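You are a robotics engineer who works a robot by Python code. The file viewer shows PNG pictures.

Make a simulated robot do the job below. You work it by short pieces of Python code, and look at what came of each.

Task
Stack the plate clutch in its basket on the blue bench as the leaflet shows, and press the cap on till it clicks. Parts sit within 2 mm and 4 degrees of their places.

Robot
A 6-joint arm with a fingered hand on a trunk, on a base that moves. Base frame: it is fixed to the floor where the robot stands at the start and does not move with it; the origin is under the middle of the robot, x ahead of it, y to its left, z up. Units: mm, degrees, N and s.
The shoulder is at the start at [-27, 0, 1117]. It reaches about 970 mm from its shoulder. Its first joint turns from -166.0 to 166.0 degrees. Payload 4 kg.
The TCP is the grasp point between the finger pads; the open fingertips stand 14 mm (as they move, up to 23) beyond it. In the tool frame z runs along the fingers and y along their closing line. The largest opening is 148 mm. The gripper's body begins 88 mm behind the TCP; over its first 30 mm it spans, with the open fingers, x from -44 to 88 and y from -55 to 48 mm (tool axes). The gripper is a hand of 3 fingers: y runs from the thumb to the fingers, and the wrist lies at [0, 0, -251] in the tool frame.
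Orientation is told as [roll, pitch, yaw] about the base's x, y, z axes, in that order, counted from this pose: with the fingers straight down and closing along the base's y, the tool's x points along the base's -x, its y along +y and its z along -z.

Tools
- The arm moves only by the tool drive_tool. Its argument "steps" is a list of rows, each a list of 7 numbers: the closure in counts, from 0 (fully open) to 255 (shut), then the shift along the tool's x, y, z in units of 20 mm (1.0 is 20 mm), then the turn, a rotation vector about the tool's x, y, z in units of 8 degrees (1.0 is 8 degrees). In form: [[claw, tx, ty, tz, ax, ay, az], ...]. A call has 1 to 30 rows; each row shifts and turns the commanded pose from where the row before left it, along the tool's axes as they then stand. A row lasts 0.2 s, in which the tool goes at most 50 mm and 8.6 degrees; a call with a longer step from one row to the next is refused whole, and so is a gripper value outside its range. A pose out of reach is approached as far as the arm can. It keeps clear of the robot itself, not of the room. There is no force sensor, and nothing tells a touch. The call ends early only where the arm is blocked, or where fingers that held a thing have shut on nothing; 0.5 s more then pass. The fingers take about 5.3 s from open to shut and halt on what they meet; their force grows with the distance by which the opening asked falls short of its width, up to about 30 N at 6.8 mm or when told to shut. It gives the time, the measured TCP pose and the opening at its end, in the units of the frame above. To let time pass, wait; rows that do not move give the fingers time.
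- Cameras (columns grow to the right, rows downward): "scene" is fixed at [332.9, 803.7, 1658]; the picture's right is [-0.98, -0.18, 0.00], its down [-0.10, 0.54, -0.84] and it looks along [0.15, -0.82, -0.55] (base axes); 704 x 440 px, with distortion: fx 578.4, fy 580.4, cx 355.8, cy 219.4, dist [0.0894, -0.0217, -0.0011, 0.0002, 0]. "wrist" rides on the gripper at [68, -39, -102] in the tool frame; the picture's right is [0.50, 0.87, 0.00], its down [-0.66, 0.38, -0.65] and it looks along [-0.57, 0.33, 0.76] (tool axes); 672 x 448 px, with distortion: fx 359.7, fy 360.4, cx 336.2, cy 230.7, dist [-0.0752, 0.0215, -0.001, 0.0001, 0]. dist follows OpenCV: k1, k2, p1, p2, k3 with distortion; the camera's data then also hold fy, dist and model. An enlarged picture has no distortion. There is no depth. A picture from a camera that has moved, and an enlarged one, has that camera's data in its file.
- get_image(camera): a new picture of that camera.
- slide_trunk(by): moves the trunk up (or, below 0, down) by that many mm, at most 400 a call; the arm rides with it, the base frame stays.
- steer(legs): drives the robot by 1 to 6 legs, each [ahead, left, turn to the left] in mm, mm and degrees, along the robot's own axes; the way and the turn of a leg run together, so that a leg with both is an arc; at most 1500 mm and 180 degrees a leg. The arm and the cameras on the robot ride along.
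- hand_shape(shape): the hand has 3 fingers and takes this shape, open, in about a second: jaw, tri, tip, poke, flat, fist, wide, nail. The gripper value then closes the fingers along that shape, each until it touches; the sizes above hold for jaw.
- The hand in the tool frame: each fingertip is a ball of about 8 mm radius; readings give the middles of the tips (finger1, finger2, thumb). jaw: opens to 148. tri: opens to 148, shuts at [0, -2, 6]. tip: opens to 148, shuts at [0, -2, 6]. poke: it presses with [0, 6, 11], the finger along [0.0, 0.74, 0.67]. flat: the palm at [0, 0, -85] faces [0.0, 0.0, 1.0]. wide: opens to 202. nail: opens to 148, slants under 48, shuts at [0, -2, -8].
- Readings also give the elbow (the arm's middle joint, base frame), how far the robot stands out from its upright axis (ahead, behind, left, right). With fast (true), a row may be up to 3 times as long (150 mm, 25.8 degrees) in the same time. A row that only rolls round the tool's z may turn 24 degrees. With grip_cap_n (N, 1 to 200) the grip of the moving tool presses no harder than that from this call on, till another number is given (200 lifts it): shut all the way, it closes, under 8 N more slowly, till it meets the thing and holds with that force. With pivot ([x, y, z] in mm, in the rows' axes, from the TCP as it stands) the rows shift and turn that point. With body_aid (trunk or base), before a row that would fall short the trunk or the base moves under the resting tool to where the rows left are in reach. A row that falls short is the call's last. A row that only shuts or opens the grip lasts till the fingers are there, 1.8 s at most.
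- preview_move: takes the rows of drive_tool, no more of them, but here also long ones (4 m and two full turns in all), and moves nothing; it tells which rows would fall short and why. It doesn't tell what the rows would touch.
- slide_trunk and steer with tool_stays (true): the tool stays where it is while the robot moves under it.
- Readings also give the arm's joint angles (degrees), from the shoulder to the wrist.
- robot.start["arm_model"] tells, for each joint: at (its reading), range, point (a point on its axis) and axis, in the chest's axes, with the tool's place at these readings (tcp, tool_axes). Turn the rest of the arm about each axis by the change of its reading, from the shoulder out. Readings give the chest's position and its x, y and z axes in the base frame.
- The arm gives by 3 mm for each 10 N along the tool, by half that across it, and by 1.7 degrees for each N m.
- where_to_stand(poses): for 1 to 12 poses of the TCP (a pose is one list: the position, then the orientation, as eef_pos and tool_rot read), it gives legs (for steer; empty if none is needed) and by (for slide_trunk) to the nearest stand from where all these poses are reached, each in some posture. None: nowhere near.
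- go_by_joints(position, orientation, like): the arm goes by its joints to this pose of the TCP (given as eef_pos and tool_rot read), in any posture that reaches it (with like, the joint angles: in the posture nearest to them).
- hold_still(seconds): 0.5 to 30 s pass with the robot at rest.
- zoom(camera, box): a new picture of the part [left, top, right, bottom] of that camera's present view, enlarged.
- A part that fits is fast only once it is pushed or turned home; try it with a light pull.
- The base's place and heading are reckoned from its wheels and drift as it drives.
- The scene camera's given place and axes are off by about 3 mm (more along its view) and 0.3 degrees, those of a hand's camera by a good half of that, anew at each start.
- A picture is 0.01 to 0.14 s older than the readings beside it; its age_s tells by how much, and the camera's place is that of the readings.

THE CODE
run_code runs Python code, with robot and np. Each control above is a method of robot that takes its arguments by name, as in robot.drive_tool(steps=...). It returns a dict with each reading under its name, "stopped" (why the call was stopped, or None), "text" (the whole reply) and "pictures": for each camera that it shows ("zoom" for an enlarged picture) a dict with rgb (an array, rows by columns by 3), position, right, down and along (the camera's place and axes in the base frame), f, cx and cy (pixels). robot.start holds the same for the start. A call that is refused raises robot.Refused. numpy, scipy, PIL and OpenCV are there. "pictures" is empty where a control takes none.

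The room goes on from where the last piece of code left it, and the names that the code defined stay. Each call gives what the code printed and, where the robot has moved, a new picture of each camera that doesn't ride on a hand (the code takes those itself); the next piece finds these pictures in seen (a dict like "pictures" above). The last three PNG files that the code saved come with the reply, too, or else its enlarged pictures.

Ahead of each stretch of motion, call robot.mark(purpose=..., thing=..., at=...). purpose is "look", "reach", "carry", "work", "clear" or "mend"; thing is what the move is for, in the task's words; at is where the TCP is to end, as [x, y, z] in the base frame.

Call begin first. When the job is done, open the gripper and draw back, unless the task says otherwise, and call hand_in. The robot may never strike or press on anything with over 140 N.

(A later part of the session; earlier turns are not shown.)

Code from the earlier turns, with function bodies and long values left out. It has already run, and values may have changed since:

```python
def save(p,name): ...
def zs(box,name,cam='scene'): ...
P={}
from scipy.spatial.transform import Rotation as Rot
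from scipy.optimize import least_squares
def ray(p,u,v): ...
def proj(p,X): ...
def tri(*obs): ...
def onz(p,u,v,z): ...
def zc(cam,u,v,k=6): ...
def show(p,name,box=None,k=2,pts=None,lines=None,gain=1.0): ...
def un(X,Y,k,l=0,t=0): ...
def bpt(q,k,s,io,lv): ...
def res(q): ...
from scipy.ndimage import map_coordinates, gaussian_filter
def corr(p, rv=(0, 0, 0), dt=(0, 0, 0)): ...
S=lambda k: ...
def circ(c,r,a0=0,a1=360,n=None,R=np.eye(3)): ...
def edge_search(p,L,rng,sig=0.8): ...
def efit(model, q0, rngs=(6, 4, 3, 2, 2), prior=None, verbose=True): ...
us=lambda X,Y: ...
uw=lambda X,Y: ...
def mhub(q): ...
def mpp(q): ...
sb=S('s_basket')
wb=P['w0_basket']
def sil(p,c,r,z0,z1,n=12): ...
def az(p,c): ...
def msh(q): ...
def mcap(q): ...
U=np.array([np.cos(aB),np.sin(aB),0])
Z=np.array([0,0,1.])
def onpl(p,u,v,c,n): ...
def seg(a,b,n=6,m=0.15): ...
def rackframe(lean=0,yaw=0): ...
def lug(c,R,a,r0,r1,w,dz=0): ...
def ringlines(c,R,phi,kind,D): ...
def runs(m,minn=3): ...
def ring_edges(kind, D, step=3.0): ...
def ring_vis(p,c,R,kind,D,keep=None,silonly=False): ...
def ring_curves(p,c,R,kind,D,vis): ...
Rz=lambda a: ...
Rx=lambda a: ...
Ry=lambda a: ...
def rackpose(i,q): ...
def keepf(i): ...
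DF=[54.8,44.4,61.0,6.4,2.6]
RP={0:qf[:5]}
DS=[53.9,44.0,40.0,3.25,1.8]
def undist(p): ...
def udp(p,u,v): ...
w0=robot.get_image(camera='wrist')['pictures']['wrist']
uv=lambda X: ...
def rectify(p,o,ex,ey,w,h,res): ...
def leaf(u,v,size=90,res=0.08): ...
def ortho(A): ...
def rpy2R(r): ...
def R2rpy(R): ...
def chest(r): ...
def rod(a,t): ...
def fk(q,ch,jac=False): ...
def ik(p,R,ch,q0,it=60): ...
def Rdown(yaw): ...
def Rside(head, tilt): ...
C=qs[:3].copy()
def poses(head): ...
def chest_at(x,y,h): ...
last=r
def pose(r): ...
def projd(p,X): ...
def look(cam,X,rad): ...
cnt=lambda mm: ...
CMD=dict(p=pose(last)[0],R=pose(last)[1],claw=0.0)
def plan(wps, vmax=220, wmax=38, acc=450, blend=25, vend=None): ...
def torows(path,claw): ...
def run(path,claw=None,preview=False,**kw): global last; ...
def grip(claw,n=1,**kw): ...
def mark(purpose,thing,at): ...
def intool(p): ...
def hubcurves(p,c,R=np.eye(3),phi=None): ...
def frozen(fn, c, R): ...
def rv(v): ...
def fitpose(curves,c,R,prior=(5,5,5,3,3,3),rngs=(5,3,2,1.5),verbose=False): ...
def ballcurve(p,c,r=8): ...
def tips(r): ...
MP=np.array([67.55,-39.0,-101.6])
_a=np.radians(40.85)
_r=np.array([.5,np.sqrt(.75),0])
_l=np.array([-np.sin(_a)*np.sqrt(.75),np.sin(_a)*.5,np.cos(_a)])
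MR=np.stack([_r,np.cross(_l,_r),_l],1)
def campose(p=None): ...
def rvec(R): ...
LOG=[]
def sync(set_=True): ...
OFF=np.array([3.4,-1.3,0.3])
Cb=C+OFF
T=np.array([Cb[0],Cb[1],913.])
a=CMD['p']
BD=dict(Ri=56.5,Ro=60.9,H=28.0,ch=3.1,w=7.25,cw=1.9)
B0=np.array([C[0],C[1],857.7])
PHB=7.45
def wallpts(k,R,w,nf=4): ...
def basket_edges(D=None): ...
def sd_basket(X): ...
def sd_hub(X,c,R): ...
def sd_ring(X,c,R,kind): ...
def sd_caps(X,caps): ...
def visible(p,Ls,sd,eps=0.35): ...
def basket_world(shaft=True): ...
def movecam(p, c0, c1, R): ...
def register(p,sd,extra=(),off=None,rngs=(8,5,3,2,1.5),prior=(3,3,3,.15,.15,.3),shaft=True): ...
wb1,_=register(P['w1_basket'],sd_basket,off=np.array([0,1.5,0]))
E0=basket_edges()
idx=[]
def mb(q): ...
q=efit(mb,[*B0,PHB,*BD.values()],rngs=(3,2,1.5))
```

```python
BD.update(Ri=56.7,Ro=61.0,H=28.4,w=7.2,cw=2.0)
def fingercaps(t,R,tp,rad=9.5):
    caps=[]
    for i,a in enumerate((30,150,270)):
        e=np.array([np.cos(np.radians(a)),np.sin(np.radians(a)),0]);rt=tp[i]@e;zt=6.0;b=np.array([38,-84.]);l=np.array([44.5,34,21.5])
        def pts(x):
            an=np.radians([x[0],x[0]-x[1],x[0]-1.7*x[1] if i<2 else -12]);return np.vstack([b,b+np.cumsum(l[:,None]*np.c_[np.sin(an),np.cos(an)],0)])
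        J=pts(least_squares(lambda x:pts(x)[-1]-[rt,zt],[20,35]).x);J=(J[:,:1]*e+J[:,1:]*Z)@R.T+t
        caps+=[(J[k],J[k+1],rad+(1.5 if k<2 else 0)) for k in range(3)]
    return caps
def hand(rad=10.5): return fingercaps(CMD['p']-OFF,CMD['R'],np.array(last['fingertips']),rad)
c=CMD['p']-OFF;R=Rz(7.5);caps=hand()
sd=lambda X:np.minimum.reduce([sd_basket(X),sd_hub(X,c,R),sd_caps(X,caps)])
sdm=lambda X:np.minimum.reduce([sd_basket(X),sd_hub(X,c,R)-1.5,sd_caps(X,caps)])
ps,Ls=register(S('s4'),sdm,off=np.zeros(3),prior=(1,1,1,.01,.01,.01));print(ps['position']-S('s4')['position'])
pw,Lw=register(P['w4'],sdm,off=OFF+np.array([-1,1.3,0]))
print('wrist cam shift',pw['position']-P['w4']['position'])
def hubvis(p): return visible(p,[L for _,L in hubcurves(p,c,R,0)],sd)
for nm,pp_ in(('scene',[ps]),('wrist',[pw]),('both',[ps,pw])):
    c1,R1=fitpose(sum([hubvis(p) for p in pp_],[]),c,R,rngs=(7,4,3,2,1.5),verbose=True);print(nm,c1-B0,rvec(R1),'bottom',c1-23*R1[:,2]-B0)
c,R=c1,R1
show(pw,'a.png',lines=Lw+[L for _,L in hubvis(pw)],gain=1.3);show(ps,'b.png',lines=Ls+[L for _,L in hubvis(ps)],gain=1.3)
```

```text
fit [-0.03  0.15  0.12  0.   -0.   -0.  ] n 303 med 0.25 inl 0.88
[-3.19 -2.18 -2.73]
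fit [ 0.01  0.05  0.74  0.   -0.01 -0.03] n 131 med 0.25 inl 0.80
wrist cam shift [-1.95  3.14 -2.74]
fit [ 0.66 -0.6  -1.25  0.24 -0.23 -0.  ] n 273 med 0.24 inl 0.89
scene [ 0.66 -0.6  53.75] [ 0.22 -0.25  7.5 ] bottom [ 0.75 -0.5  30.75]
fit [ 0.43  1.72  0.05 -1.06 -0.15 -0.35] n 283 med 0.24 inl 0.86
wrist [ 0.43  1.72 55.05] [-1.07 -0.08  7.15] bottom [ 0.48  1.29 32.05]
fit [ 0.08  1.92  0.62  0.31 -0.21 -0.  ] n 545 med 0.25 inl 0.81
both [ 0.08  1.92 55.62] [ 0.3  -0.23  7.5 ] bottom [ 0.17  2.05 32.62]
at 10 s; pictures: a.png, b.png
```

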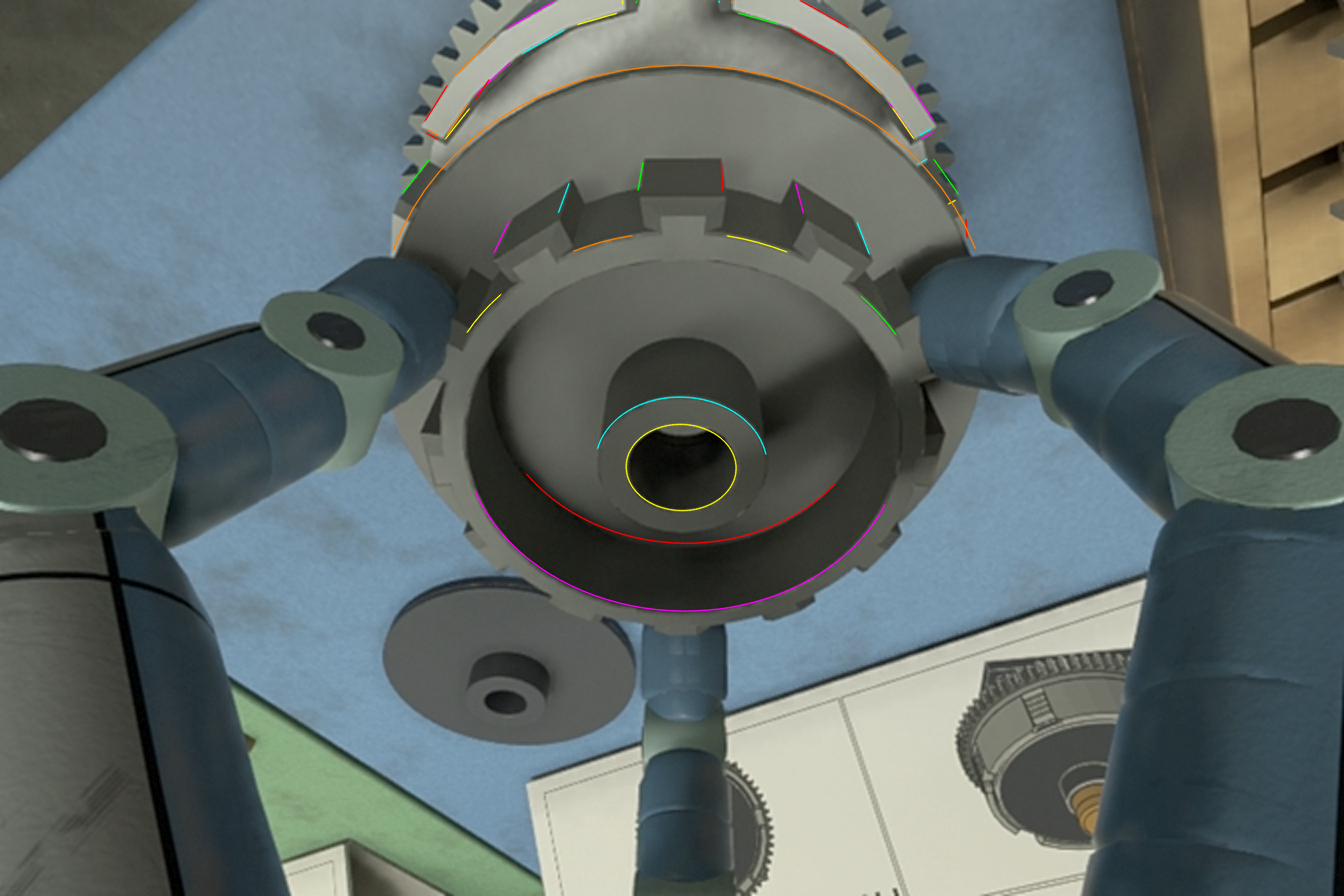

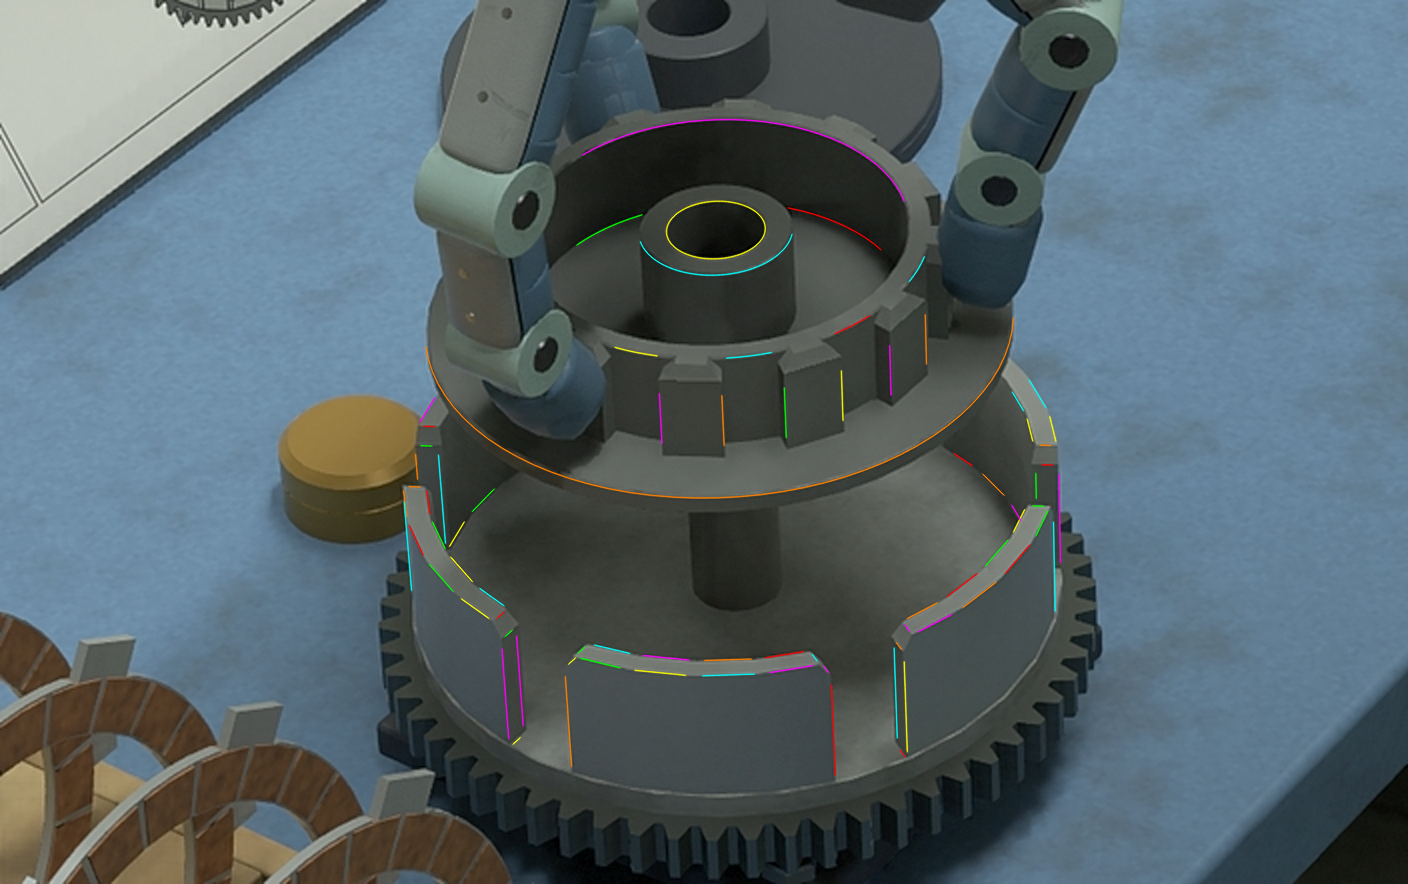

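```python
for k in('s_basket','s2_hand','s3','s4'): print(k,{a:(np.round(b,4).tolist()) for a,b in P[k].items() if a in('position','right','along','f','cx','cy')})
p=zc('scene',319,275);print({a:(np.round(b,4).tolist()) for a,b in p.items() if a in('position','right','along','f','cx','cy')})
im=np.dstack([p['rgb'].mean(2),P['s_basket']['rgb'].mean(2),P['s_basket']['rgb'].mean(2)]).astype(np.uint8);show(dict(rgb=im),'a.png',gain=1.3)
P['s4b']=p
```

```text
s_basket {'position': [332.9, 803.7, 1658.0], 'right': [-0.9829, -0.1842, 0.0], 'along': [0.1541, -0.8222, -0.5479], 'f': 3475.4, 'cx': 572.4, 'cy': -111.5}
s2_hand {'position': [332.9, 803.8, 1658.0], 'right': [-0.9829, -0.1842, 0.0], 'along': [0.1541, -0.8222, -0.5479], 'f': 2758.2, 'cx': 334.3, 'cy': 245.5}
s3 {'position': [332.9, 803.8, 1658.0], 'right': [-0.9829, -0.1842, 0.0], 'along': [0.1541, -0.8222, -0.5479], 'f': 3475.4, 'cx': 337.8, 'cy': 90.5}
s4 {'position': [332.9, 803.8, 1658.0], 'right': [-0.9829, -0.1842, 0.0], 'along': [0.1541, -0.8222, -0.5479], 'f': 3475.4, 'cx': 585.7, 'cy': -43.4}
{'position': [332.9, 803.8, 1658.0], 'right': [-0.9829, -0.1842, 0.0], 'along': [0.1541, -0.8222, -0.5479], 'f': 3475.4, 'cx': 572.4, 'cy': -111.5}
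at 10 s; pictures: a.png
```

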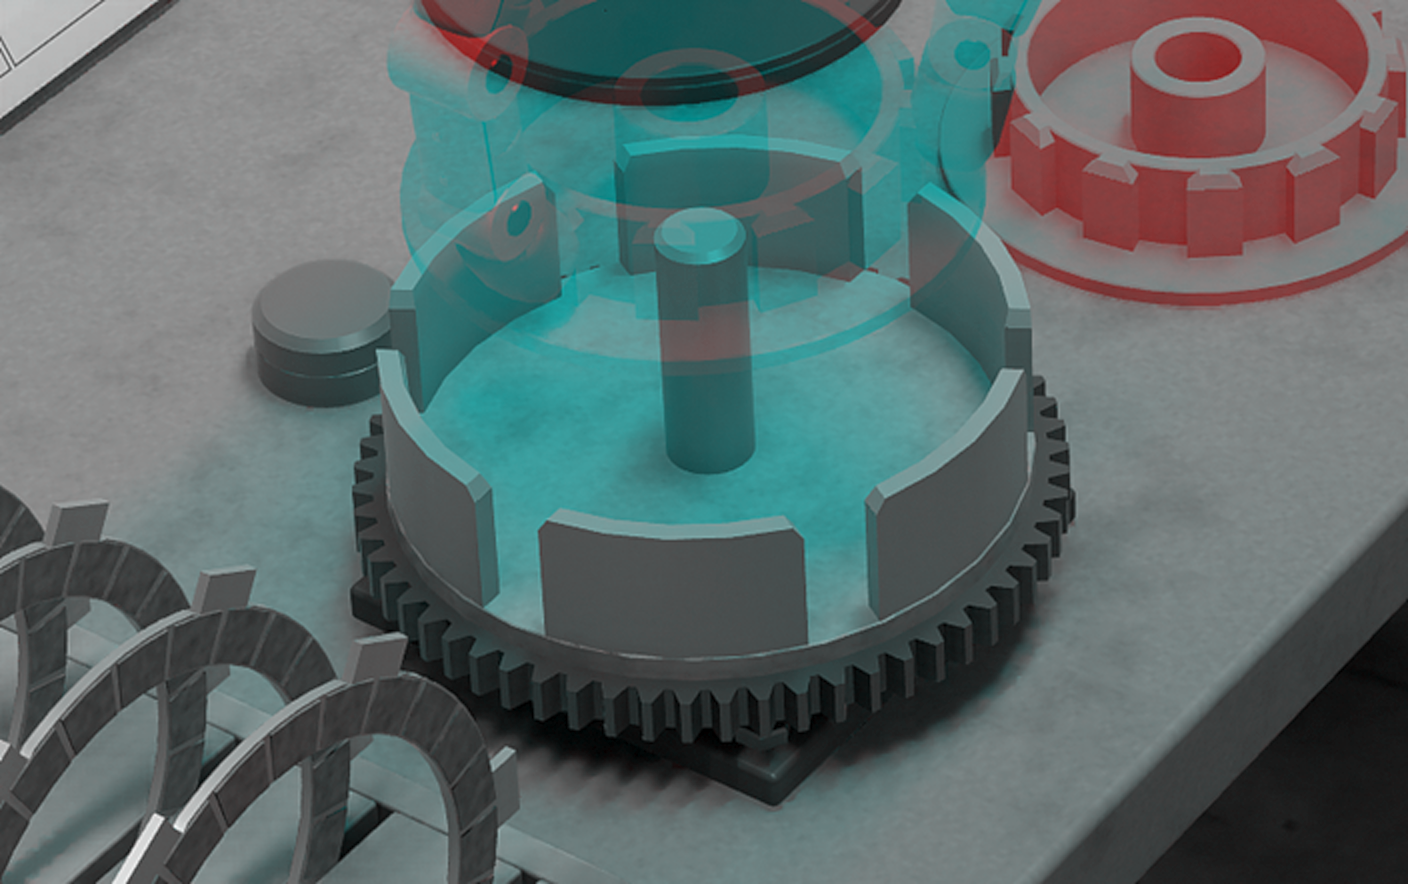

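```python
def efit(model,q0,rngs=(6,4,3,2,2),prior=None,verbose=True):
    q=np.array(q0,float);q0=q.copy();pr=np.full(len(q),1e3) if prior is None else np.asarray(prior,float)
    for rng in rngs:
        E=[edge_search(p,L,rng) for p,L in model(q)];sc=max(0.4,rng/4)
        res=lambda x:np.concatenate([(((proj(p,L)-e)*n).sum(1))[ok] for (p,L),(e,n,ok) in zip(model(x),E)])
        r0=res(q);J=np.stack([(res(q+0.01*d)-r0)/0.01 for d in np.eye(len(q))],1);d=np.zeros(len(q))
        for it in range(15):
            r=r0+J@d;w=1/(1+(r/(sc*(3 if it<2 else 1)))**2)
            H=(J*w[:,None]).T@J+np.diag(pr**-2);d=-np.linalg.solve(H,(J*w[:,None]).T@r0+(q-q0)*pr**-2)
        q=q+d
    r=res(q)
    if verbose: print('fit',q,'sd',np.sqrt(np.diag(np.linalg.inv(H))),'n',len(r),'med %.2f'%np.median(np.abs(r)),'inl %.2f'%np.mean(np.abs(r)<0.7))
    return q
r=robot.zoom(camera='wrist',box=[156,0,516,240]);P['w4b']=r['pictures']['zoom']
ps=S('s4')
pw,Lw=register(P['w4b'],sdm,off=OFF+np.array([-1,0,0]))
print('wrist cam shift',pw['position']-P['w4b']['position'])
def samecam(p,ref): q=dict(p);q.update({k:ref[k] for k in('position','right','down','along')});return q
pw2=samecam(P['w4'],pw)
for nm,pp_ in(('scene',[ps]),('wrist',[pw2]),('both',[ps,pw2])):
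    c1,R1=fitpose(sum([hubvis(p) for p in pp_],[]),c,R,rngs=(5,3,2,1.5),verbose=True);print(nm,c1-B0,rvec(R1),'bottom',c1-23*R1[:,2]-B0)
c,R=c1,R1
show(pw,'a.png',lines=Lw+[L for _,L in hubvis(pw)],gain=1.3)
```

```text
fit [ 0.02 -0.1   0.35  0.01  0.    0.06] sd [0.05 0.05 0.29 0.14 0.13 0.07] n 87 med 0.40 inl 0.74
wrist cam shift [-1.56  2.2  -0.19]
fit [ 0.17  0.07 -0.1  -0.    0.21  0.01] sd [0.4  1.49 1.13 0.15 0.16 0.15] n 266 med 0.23 inl 0.89
scene [ 0.25  1.99 55.52] [ 0.31 -0.02  7.51] bottom [ 0.25  2.11 32.52]
fit [ 1.22  2.01 -0.66  0.09  0.    3.17] sd [0.05 0.06 0.11 0.15 0.16 0.22] n 254 med 0.21 inl 0.89
wrist [ 1.3   3.93 54.96] [ 0.39 -0.22 10.67] bottom [ 1.38  4.09 31.96]
fit [-0.38  2.4   1.61  0.2   0.32  0.12] sd [0.05 0.07 0.07 0.1  0.13 0.12] n 454 med 0.27 inl 0.71
both [-0.3   4.32 57.24] [0.52 0.08 7.62] bottom [-0.34  4.53 34.24]
at 10 s; pictures: a.png
```

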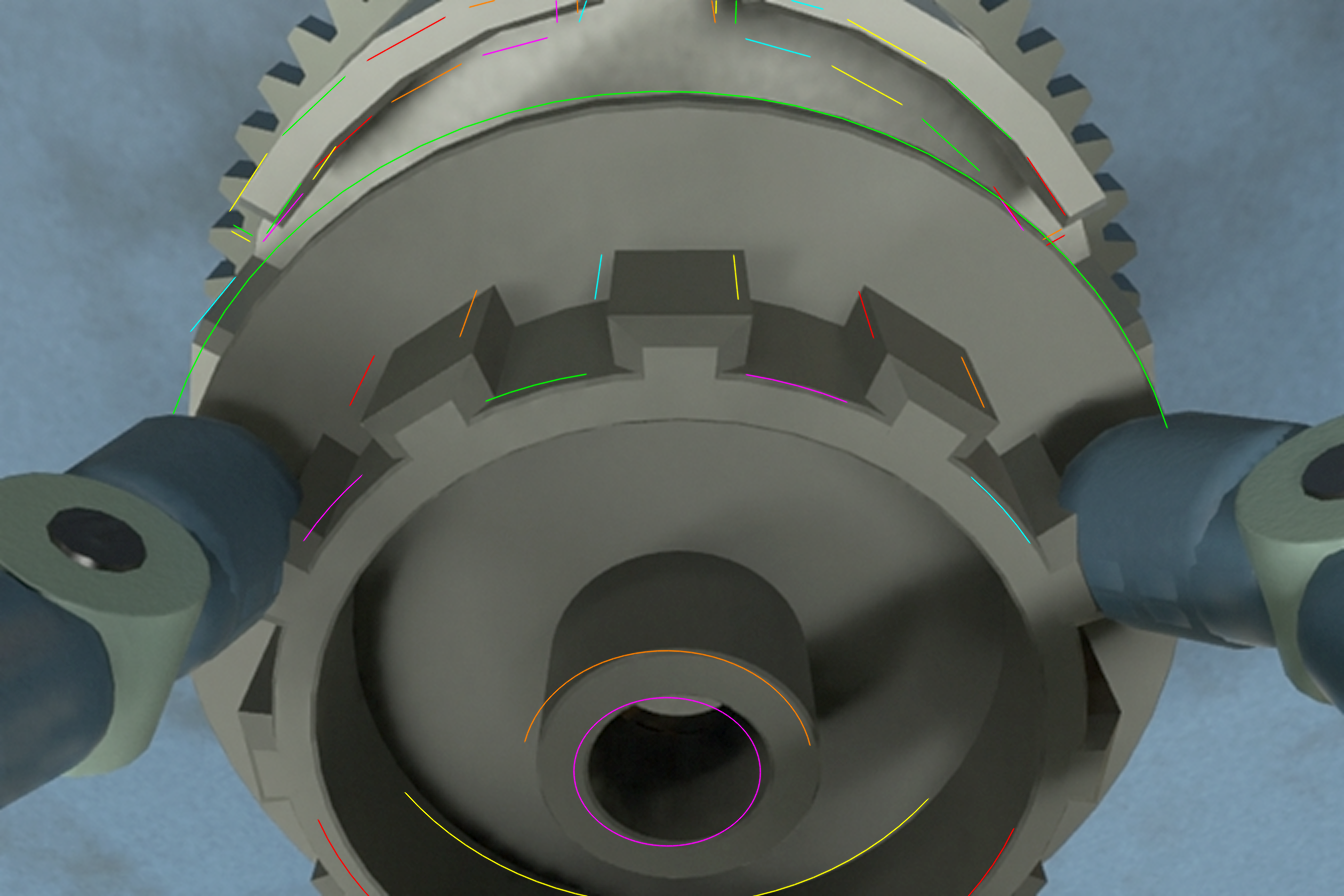

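```python
def gradim(p,sig=1.0):
    key='_d%.1f'%sig
    if key not in p:
        im=p['rgb'].astype(float);p[key]=(gaussian_filter(im,(sig,sig,0),order=(0,1,0)),gaussian_filter(im,(sig,sig,0),order=(1,0,0)))
    return p[key]
def escore(p,q,n,sig=1.0):
    gx,gy=gradim(p,sig);H,W=gx.shape[:2];i=np.round(q).astype(int);ok=(i[...,0]>=0)&(i[...,1]>=0)&(i[...,0]<W)&(i[...,1]<H);x=np.clip(i[...,0],0,W-1);y=np.clip(i[...,1],0,H-1)
    a=np.linalg.norm(gx[y,x]*n[...,:1]+gy[y,x]*n[...,1:],axis=-1);b=np.linalg.norm(-gx[y,x]*n[...,1:]+gy[y,x]*n[...,:1],axis=-1)
    return (np.sqrt(np.clip(a-1.5*b,0,30))*ok).mean(-1)
def qn(p,Ls):
    q=[proj(p,L) for L in Ls];t=np.vstack([np.gradient(x,axis=0) for x in q]);t/=np.linalg.norm(t,axis=1,keepdims=True)+1e-9;return np.vstack(q),np.c_[-t[:,1],t[:,0]]
def coarse(p,Ls,c,mm=5,depths=(-3,-1.5,0,1.5,3)):
    best=(-1,None);v=(c-p['position']);D=v@p['along'];v=v/np.linalg.norm(v);m=int(mm*p['f']/D);st=max(1,m//14);g=np.arange(-m,m+1,st);G=np.stack(np.meshgrid(g,g),-1).reshape(-1,2)
    for dd in depths:
        q,n=qn(p,[L+dd*v for L in Ls]);s=escore(p,q[None]+G[:,None],n[None],max(1.0,st*0.6));i=s.argmax()
        if s[i]>best[0]: best=(s[i],dd*v+(G[i,0]*p['right']+G[i,1]*p['down'])*D/p['f'])
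    return best[1]
def register(p,sd,extra=(),off=None,prior=(3,3,3,.15,.15,.3),shaft=True):
    p=movecam(p,B0,B0+(OFF if off is None else off),np.eye(3));Ls=basket_world(shaft)+list(extra)
    p=movecam(p,B0,B0+coarse(p,[L for _,L in visible(p,Ls,sd)],B0),np.eye(3))
    for rg in((4,3),(2,1.5)):
        cv=visible(p,Ls,sd);c,R=fitpose(cv,B0,np.eye(3),prior=prior,rngs=rg,verbose=rg[-1]<2);p=movecam(p,B0,c,R)
    return p,[L for _,L in cv]
c=B0+[0.2,1.9,55.5];R=Rz(7.5)
pw,Lw=register(P['w4b'],sdm);print('wrist cam shift',pw['position']-P['w4b']['position'])
pw2=samecam(P['w4'],pw)
for nm,pp_ in(('scene',[ps]),('wrist',[pw2]),('both',[ps,pw2])):
    c1,R1=fitpose(sum([hubvis(p) for p in pp_],[]),c,R,rngs=(5,3,2,1.5),verbose=True);print(nm,c1-B0,rvec(R1),'bottom',c1-23*R1[:,2]-B0)
c,R=c1,R1
show(pw,'a.png',lines=Lw+[L for _,L in hubvis(pw)],gain=1.3)
```

```text
fit [ 0.   -0.03 -0.38  0.01 -0.    0.03] sd [0.05 0.05 0.28 0.14 0.13 0.09] n 77 med 0.27 inl 0.87
wrist cam shift [-2.26 -1.99  0.48]
fit [ 0.1  -0.14 -0.15  0.28 -0.   -0.  ] sd [0.41 1.51 1.14 0.15 0.16 0.15] n 267 med 0.23 inl 0.89
scene [ 0.3   1.76 55.35] [ 0.28 -0.02  7.5 ] bottom [ 0.3   1.88 32.35]
fit [ 0.16 -1.8   0.75  0.81 -0.06  0.02] sd [0.05 0.06 0.11 0.16 0.16 0.13] n 279 med 0.24 inl 0.86
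wrist [ 0.36  0.1  56.25] [ 0.8  -0.11  7.52] bottom [ 0.38  0.43 33.26]
fit [ 0.53 -1.74 -1.33  0.3  -0.06  0.19] sd [0.04 0.07 0.07 0.11 0.15 0.12] n 438 med 0.27 inl 0.69
both [ 0.73  0.16 54.17] [ 0.29 -0.08  7.69] bottom [ 0.75  0.28 31.17]
at 10 s; pictures: a.png
```

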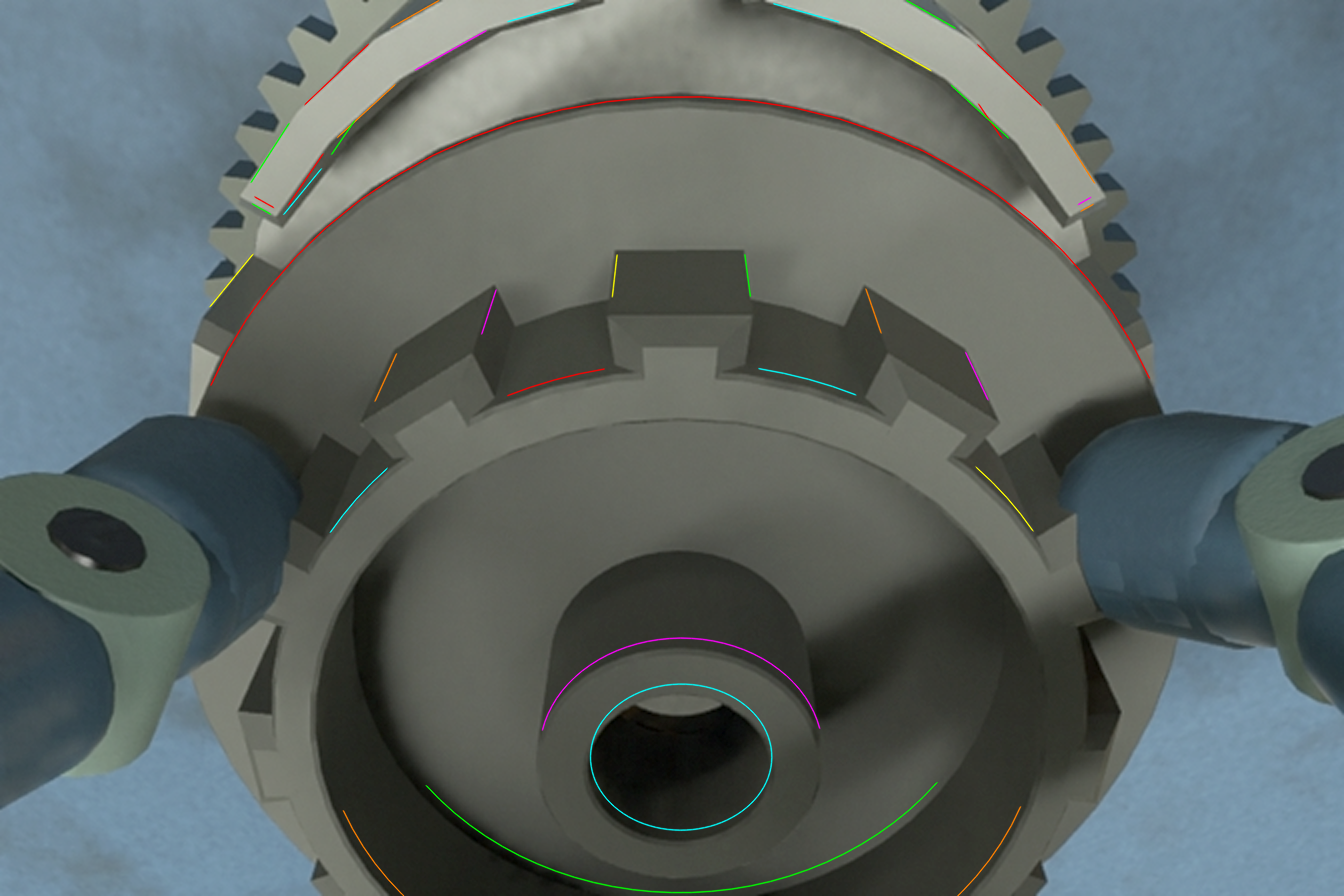

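```python
def capclear(caps,sd): return [round(float(min((sd(seg(a,b,30,0))-r).min() for a,b,r in caps[3*i:3*i+3])),1) for i in range(3)]
for z in(868,864,862,860,858): print(z,capclear(fingercaps(np.r_[C[:2],z],CMD['R'],np.array(last['fingertips'])*[1.06,1.06,1],9),sd_basket),capclear(fingercaps(np.r_[C[:2],z],CMD['R'],np.array(last['fingertips'])*[1.14,1.14,1],9),sd_basket))
OFF=OFF+[-0.5,-0.7,0.4];Cb=C+OFF
T=np.r_[Cb[:2],872.]
run(plan([(np.r_[Cb[:2],909],CMD['R'],25),(np.r_[Cb[:2],898],CMD['R'],20),(T,CMD['R'],40)],blend=2));sync(False)
P['w5']=look('wrist',T-20*Z,75);show(P['w5'],'a.png',gain=1.3)
P['s5']=zc('scene',319,270);show(P['s5'],'b.png',gain=1.3)
```

```text
868 [1.0, 1.0, 1.0] [1.0, 1.0, 1.0]
864 [-1.1, -1.1, -1.1] [-1.1, -1.1, -1.1]
862 [-1.8, -1.7, -1.8] [-1.8, -1.8, -1.8]
860 [-1.8, -1.8, -1.8] [-1.8, -1.8, -1.8]
858 [-1.8, -1.8, -1.8] [-1.8, -1.8, -1.8]
rows 8 t 12.1 pos [ 608.4 -189.   870.5] err [ 1.3   1.16 -1.5 ] rot err [-0.07 -0.21  0.1 ] open 78.1 [[40.6, 24.1, 5.5], [-39.9, 23.2, 6.4], [-0.3, -47.0, 5.8]]
cam-based pose [ 606.43 -189.51  870.61] vs cmd [-0.66  0.64 -1.39] [ 0.12 -0.05  0.06] vs reading [-1.97 -0.51  0.11] [ 0.2   0.16 -0.04]
at 12 s; pictures: scene, a.png, b.png
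```

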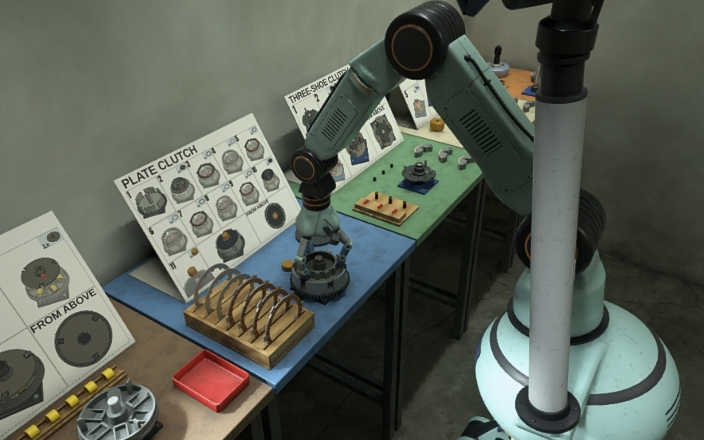

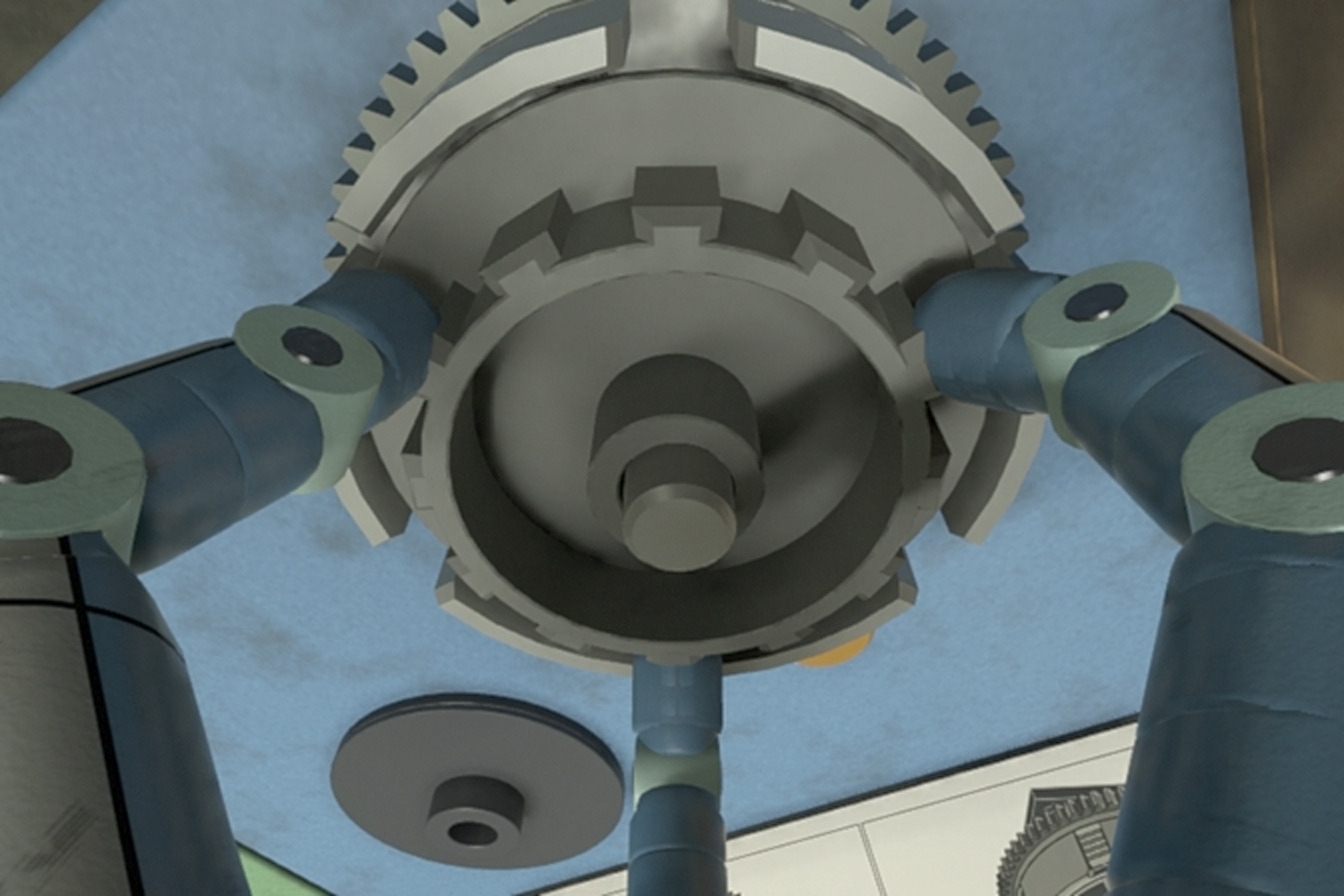

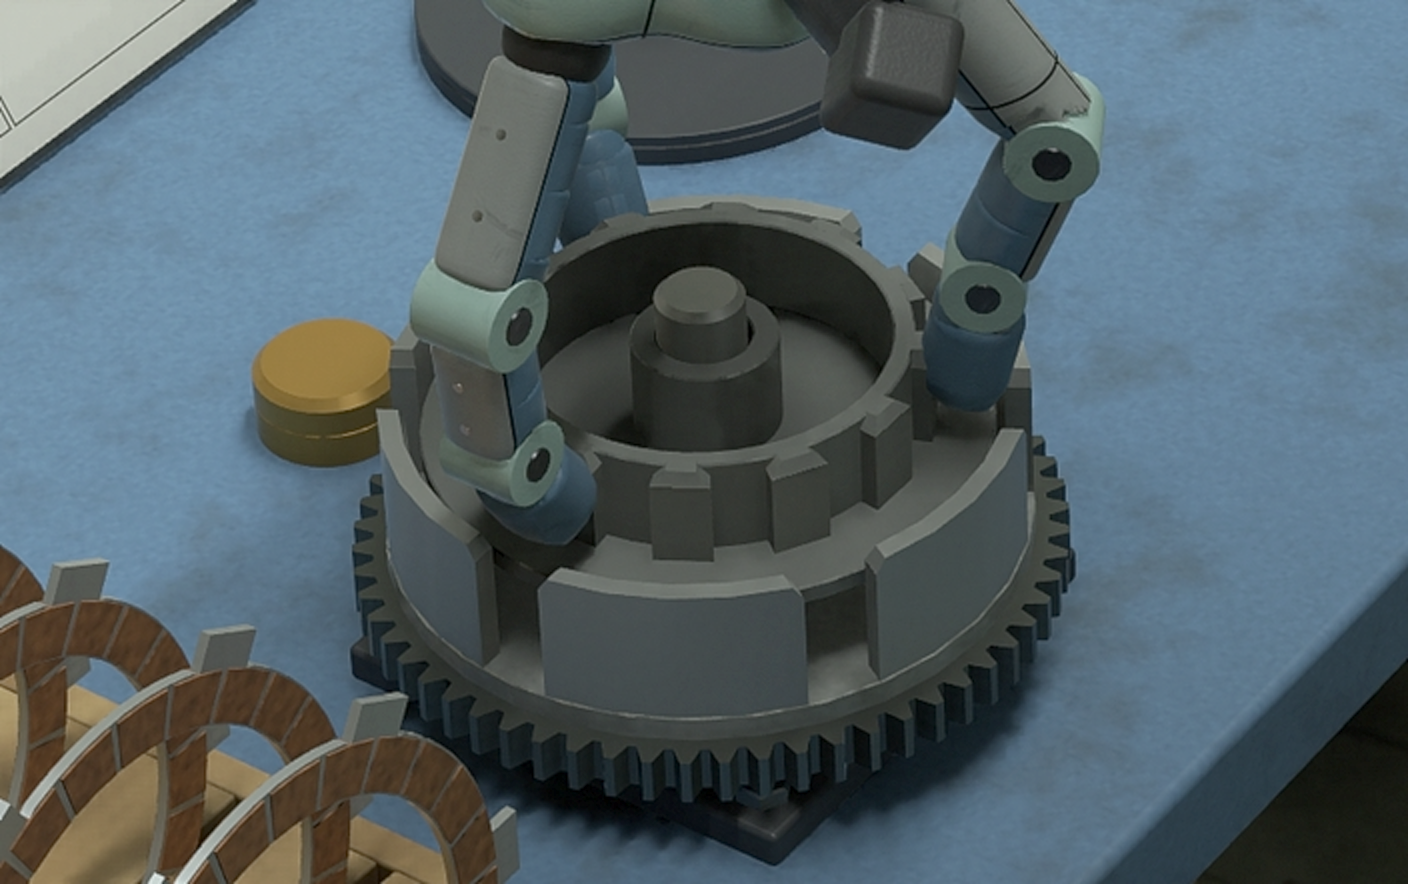

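```python
def basket_cloud():
    o=[]
    for k in range(6):
        for R_ in np.linspace(BD['Ri']-.15,BD['Ro'],6):
            for z in np.r_[np.arange(0,-3.2,-0.62),np.arange(-4,-28,-1.5)]:
                w=BD['w']+BD['cw']*max(0,1+z/BD['ch']);v=wallpts(k,R_,w,50)
                o.append((v if(z==0 or R_<56.6 or R_>60.9) else v[[0,-1]])+z*Z)
    return np.vstack(o)@Rz(PHB).T+B0
BC=basket_cloud()
def clear(caps,cloud=None): return [round(float(sd_caps(BC if cloud is None else cloud,caps[3*i:3*i+3]).min()),1) for i in range(3)]
def tp3(r): return np.array([[r*np.cos(a),r*np.sin(a),6] for a in np.radians([30,150,270])])
for z in(866,864,862,860,858,856): print(z,[clear(fingercaps(np.r_[C[:2],z],CMD['R'],tp3(r),rad)) for r,rad in((50,8),(53,8),(50.5,9),(53,9))])
c=B0+[0,0,13];R=Rz(7.5);caps=hand()
pw,Lw=register(P['w5'],sdm);print('wrist cam shift',pw['position']-P['w5']['position']);ps=S('s5')
for nm,pp_ in(('scene',[ps]),('wrist',[pw]),('both',[ps,pw])):
    c1,R1=fitpose(sum([hubvis(p) for p in pp_],[]),c,R,rngs=(5,3,2,1.5),verbose=True);print(nm,c1-B0,rvec(R1))
print('tool by cam',campose(pw)[0]-B0,rvec(campose(pw)[1]@CMD['R'].T),'cmd',CMD['p']-B0)
c,R=c1,R1;show(pw,'a.png',lines=Lw+[L for _,L in hubvis(pw)],gain=1.3)
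caps=fingercaps(c+0.3*Z,CMD['R'],tp3(50),8)
show(ps,'b.png',lines=[ballcurve(ps,b,8) for a,b,r in caps],gain=1.3)
```

```text
866 [[2.8, 2.8, 2.8], [1.4, 1.4, 1.4], [1.5, 1.5, 1.5], [0.4, 0.4, 0.4]]
864 [[2.0, 2.0, 2.0], [0.5, 0.5, 0.5], [0.7, 0.7, 0.7], [-0.5, -0.5, -0.5]]
862 [[1.3, 1.3, 1.5], [-0.1, -0.1, -0.1], [0.1, 0.1, 0.2], [-1.1, -1.1, -1.1]]
860 [[0.8, 0.8, 1.2], [-0.4, -0.4, -0.3], [-0.5, -0.5, -0.1], [-1.4, -1.4, -1.3]]
858 [[0.2, 0.2, 1.0], [-0.7, -0.7, -0.4], [-1.0, -1.0, -0.3], [-1.7, -1.7, -1.4]]
856 [[-0.2, -0.2, 0.7], [-0.8, -0.8, -0.6], [-1.3, -1.3, -0.5], [-1.8, -1.8, -1.6]]
fit [-0.01 -0.    0.03  0.05  0.04  0.01] sd [0.04 0.04 0.07 0.07 0.07 0.05] n 317 med 0.25 inl 0.85
wrist cam shift [-2.18 -0.46 -1.62]
fit [-0.6   0.31 -0.2   0.05  0.1   0.  ] sd [0.46 1.7  1.36 0.15 0.18 0.15] n 210 med 0.23 inl 0.91
scene [-0.6   0.31 12.8 ] [0.05 0.1  7.5 ]
fit [-0.48 -0.24 -0.68  0.14 -0.37 -0.04] sd [0.05 0.05 0.1  0.15 0.15 0.14] n 242 med 0.24 inl 0.86
wrist [-0.48 -0.24 12.32] [ 0.11 -0.38  7.46]
fit [-0.49 -0.21 -0.6   0.11 -0.18  0.05] sd [0.04 0.05 0.07 0.1  0.11 0.1 ] n 452 med 0.24 inl 0.88
both [-0.49 -0.21 12.4 ] [ 0.1  -0.19  7.55]
tool by cam [ 0.51 -2.27 11.77] [-0.13 -0.3   0.07] cmd [ 2.9 -2.  14.3]
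at 12 s; pictures: a.png, b.png
```

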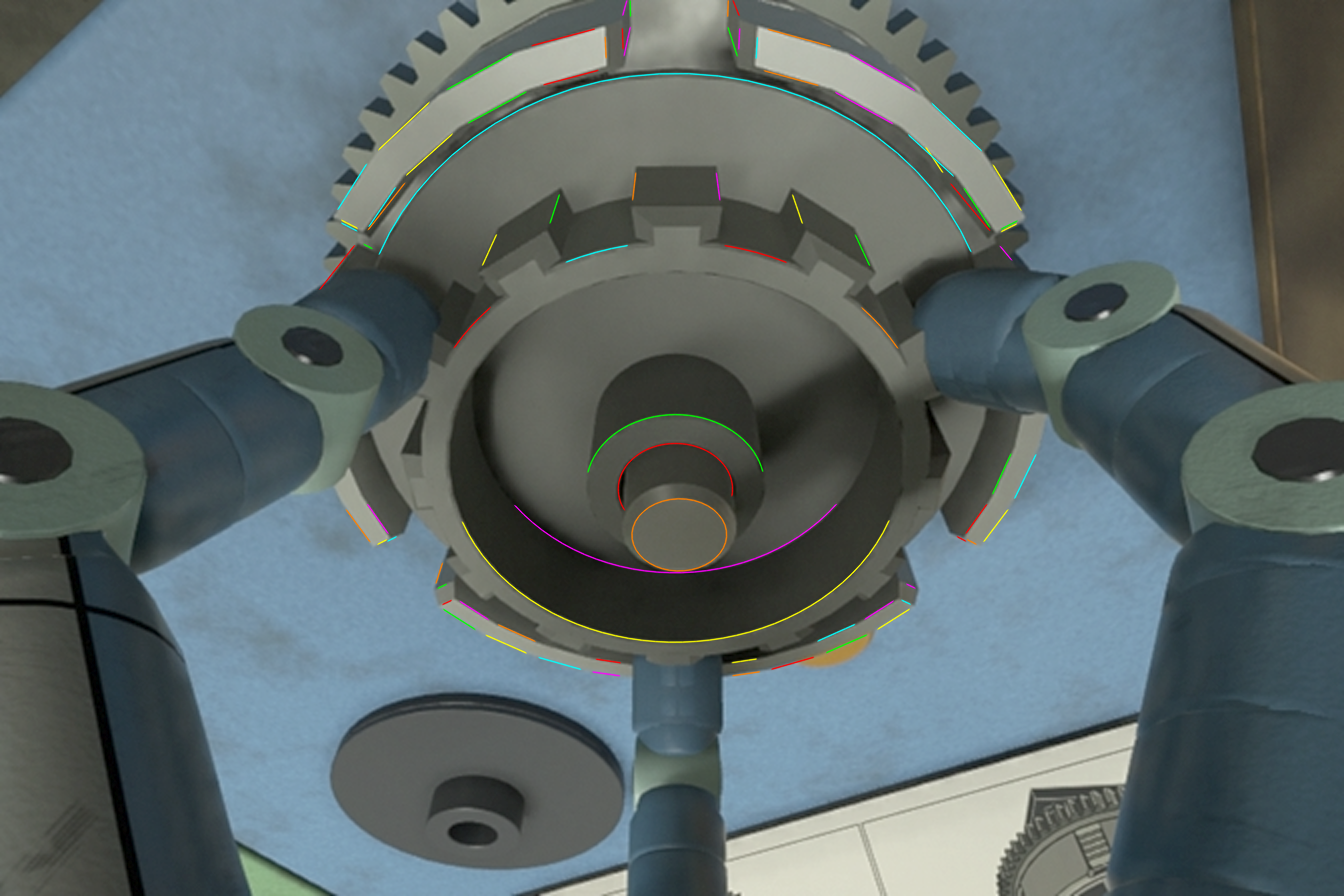

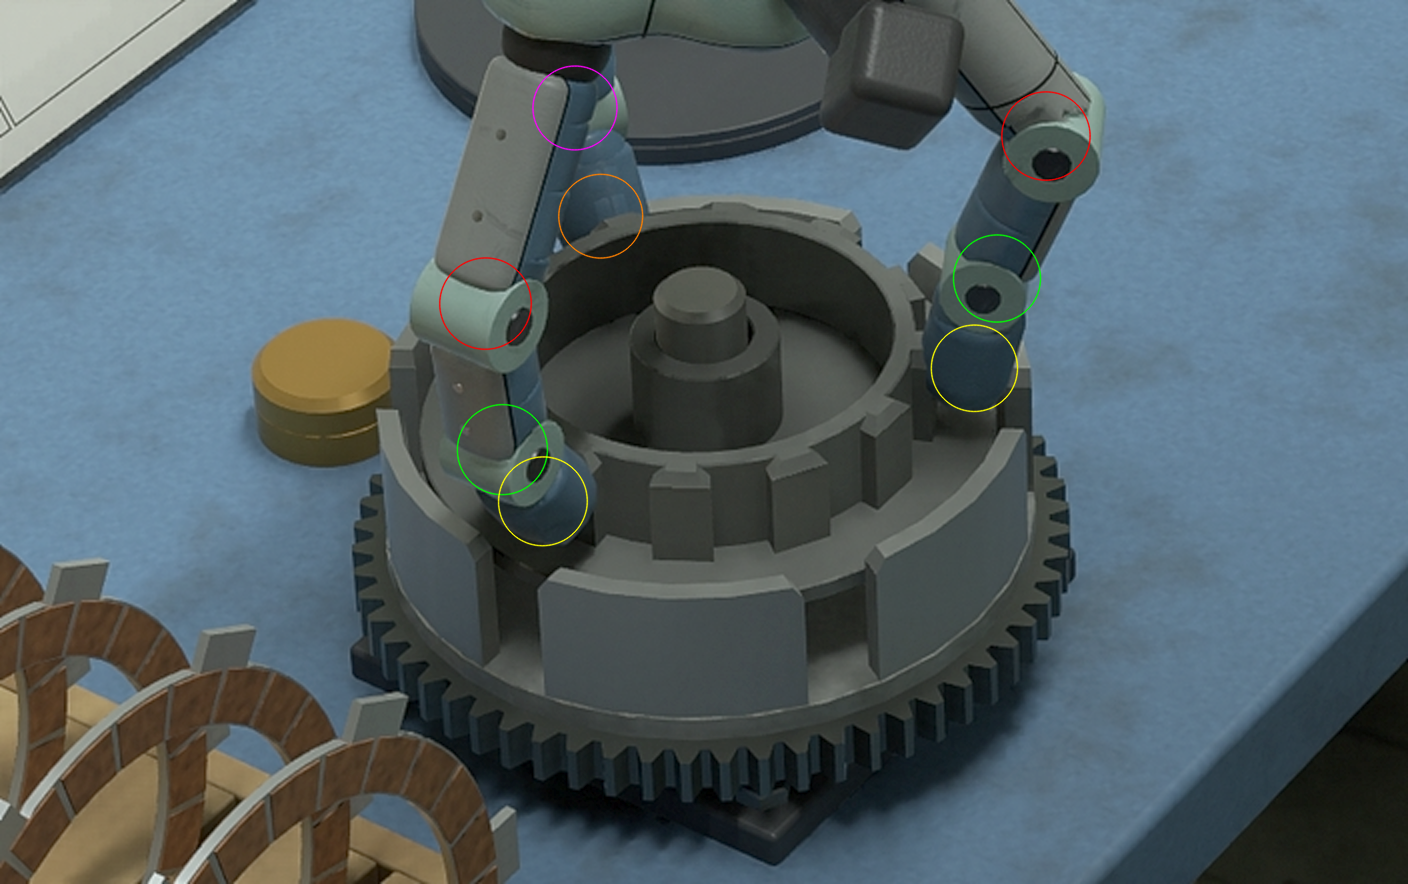

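```python
OFF=np.array([3.4,-1.8,1.3]);MPT=MP-np.array([2.17,-0.72,-0.7])
def toolpose(p):
    R=ortho(np.stack([p['right'],p['down'],p['along']],1))@MR.T;return p['position']-R@MPT,R
mark('carry','hub',[607.5,-190,864.5])
run(plan([(CMD['p']+[0.4,0.15,-7.5],CMD['R'],25)]))
mark('clear','hub',[607.5,-190,900])
grip(cnt(89))
p=zc('scene',319,270);show(p,'c.png',gain=1.3)
RK=Rdown(-112.5)
def pinch(i):
    c,_=rackpose(i,RP[i]);return c+(49+6)*Z+(3.6+0.25)*U+OFF
T=pinch(0)+32*Z
mark('reach','first friction plate',pinch(0))
a=CMD['p']
run(plan([(a+55*Z,CMD['R']),(np.r_[a[:2]+0.3*(T-a)[:2],965],Rdown(-92)),(T+14*Z,RK),(T,RK,80)],blend=25),lambda i,x:cnt(22) if x[2]>876 else cnt(89));sync(False)
P['w6']=look('wrist',T-45*Z,75);show(P['w6'],'a.png',gain=1.3)
P['s6']=look('scene',T-25*Z,75);show(P['s6'],'b.png',gain=1.3)
P['s6b']=zc('scene',319,275);show(P['s6b'],'c.png',gain=1.3)
```

```text
rows 2 t 13.0 pos [ 607.1 -188.6  864.1] err [-0.4   1.41 -0.4 ] rot err [-0.07 -0.21  0.1 ] open 78.1 [[40.6, 24.1, 5.5], [-39.9, 23.2, 6.4], [-0.3, -47.0, 5.8]]
rows 1 t 13.9 pos [ 608.3 -189.1  865.8] err [0.8  0.91 1.3 ] rot err [-0.07 -0.21  0.1 ] open 88.0 [[44.6, 25.6, 5.6], [-45.4, 25.5, 6.1], [0.1, -52.6, 6.6]]
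rows 9 t 16.2 pos [636.   -0.7 952.6] err [0.91 0.43 0.67] rot err [-0.09  0.04 -0.1 ] open 22.0 [[15.9, 9.1, 6.6], [-16.3, 10.0, 5.8], [1.1, -19.6, 5.8]]
cam-based pose [635.96  -0.85 951.35] vs cmd [ 0.87  0.28 -0.58] [-0.16 -0.14 -0.13] vs reading [-0.04 -0.15 -1.25] [-0.07 -0.18 -0.03]
at 16 s; pictures: scene, a.png, b.png, c.png
```

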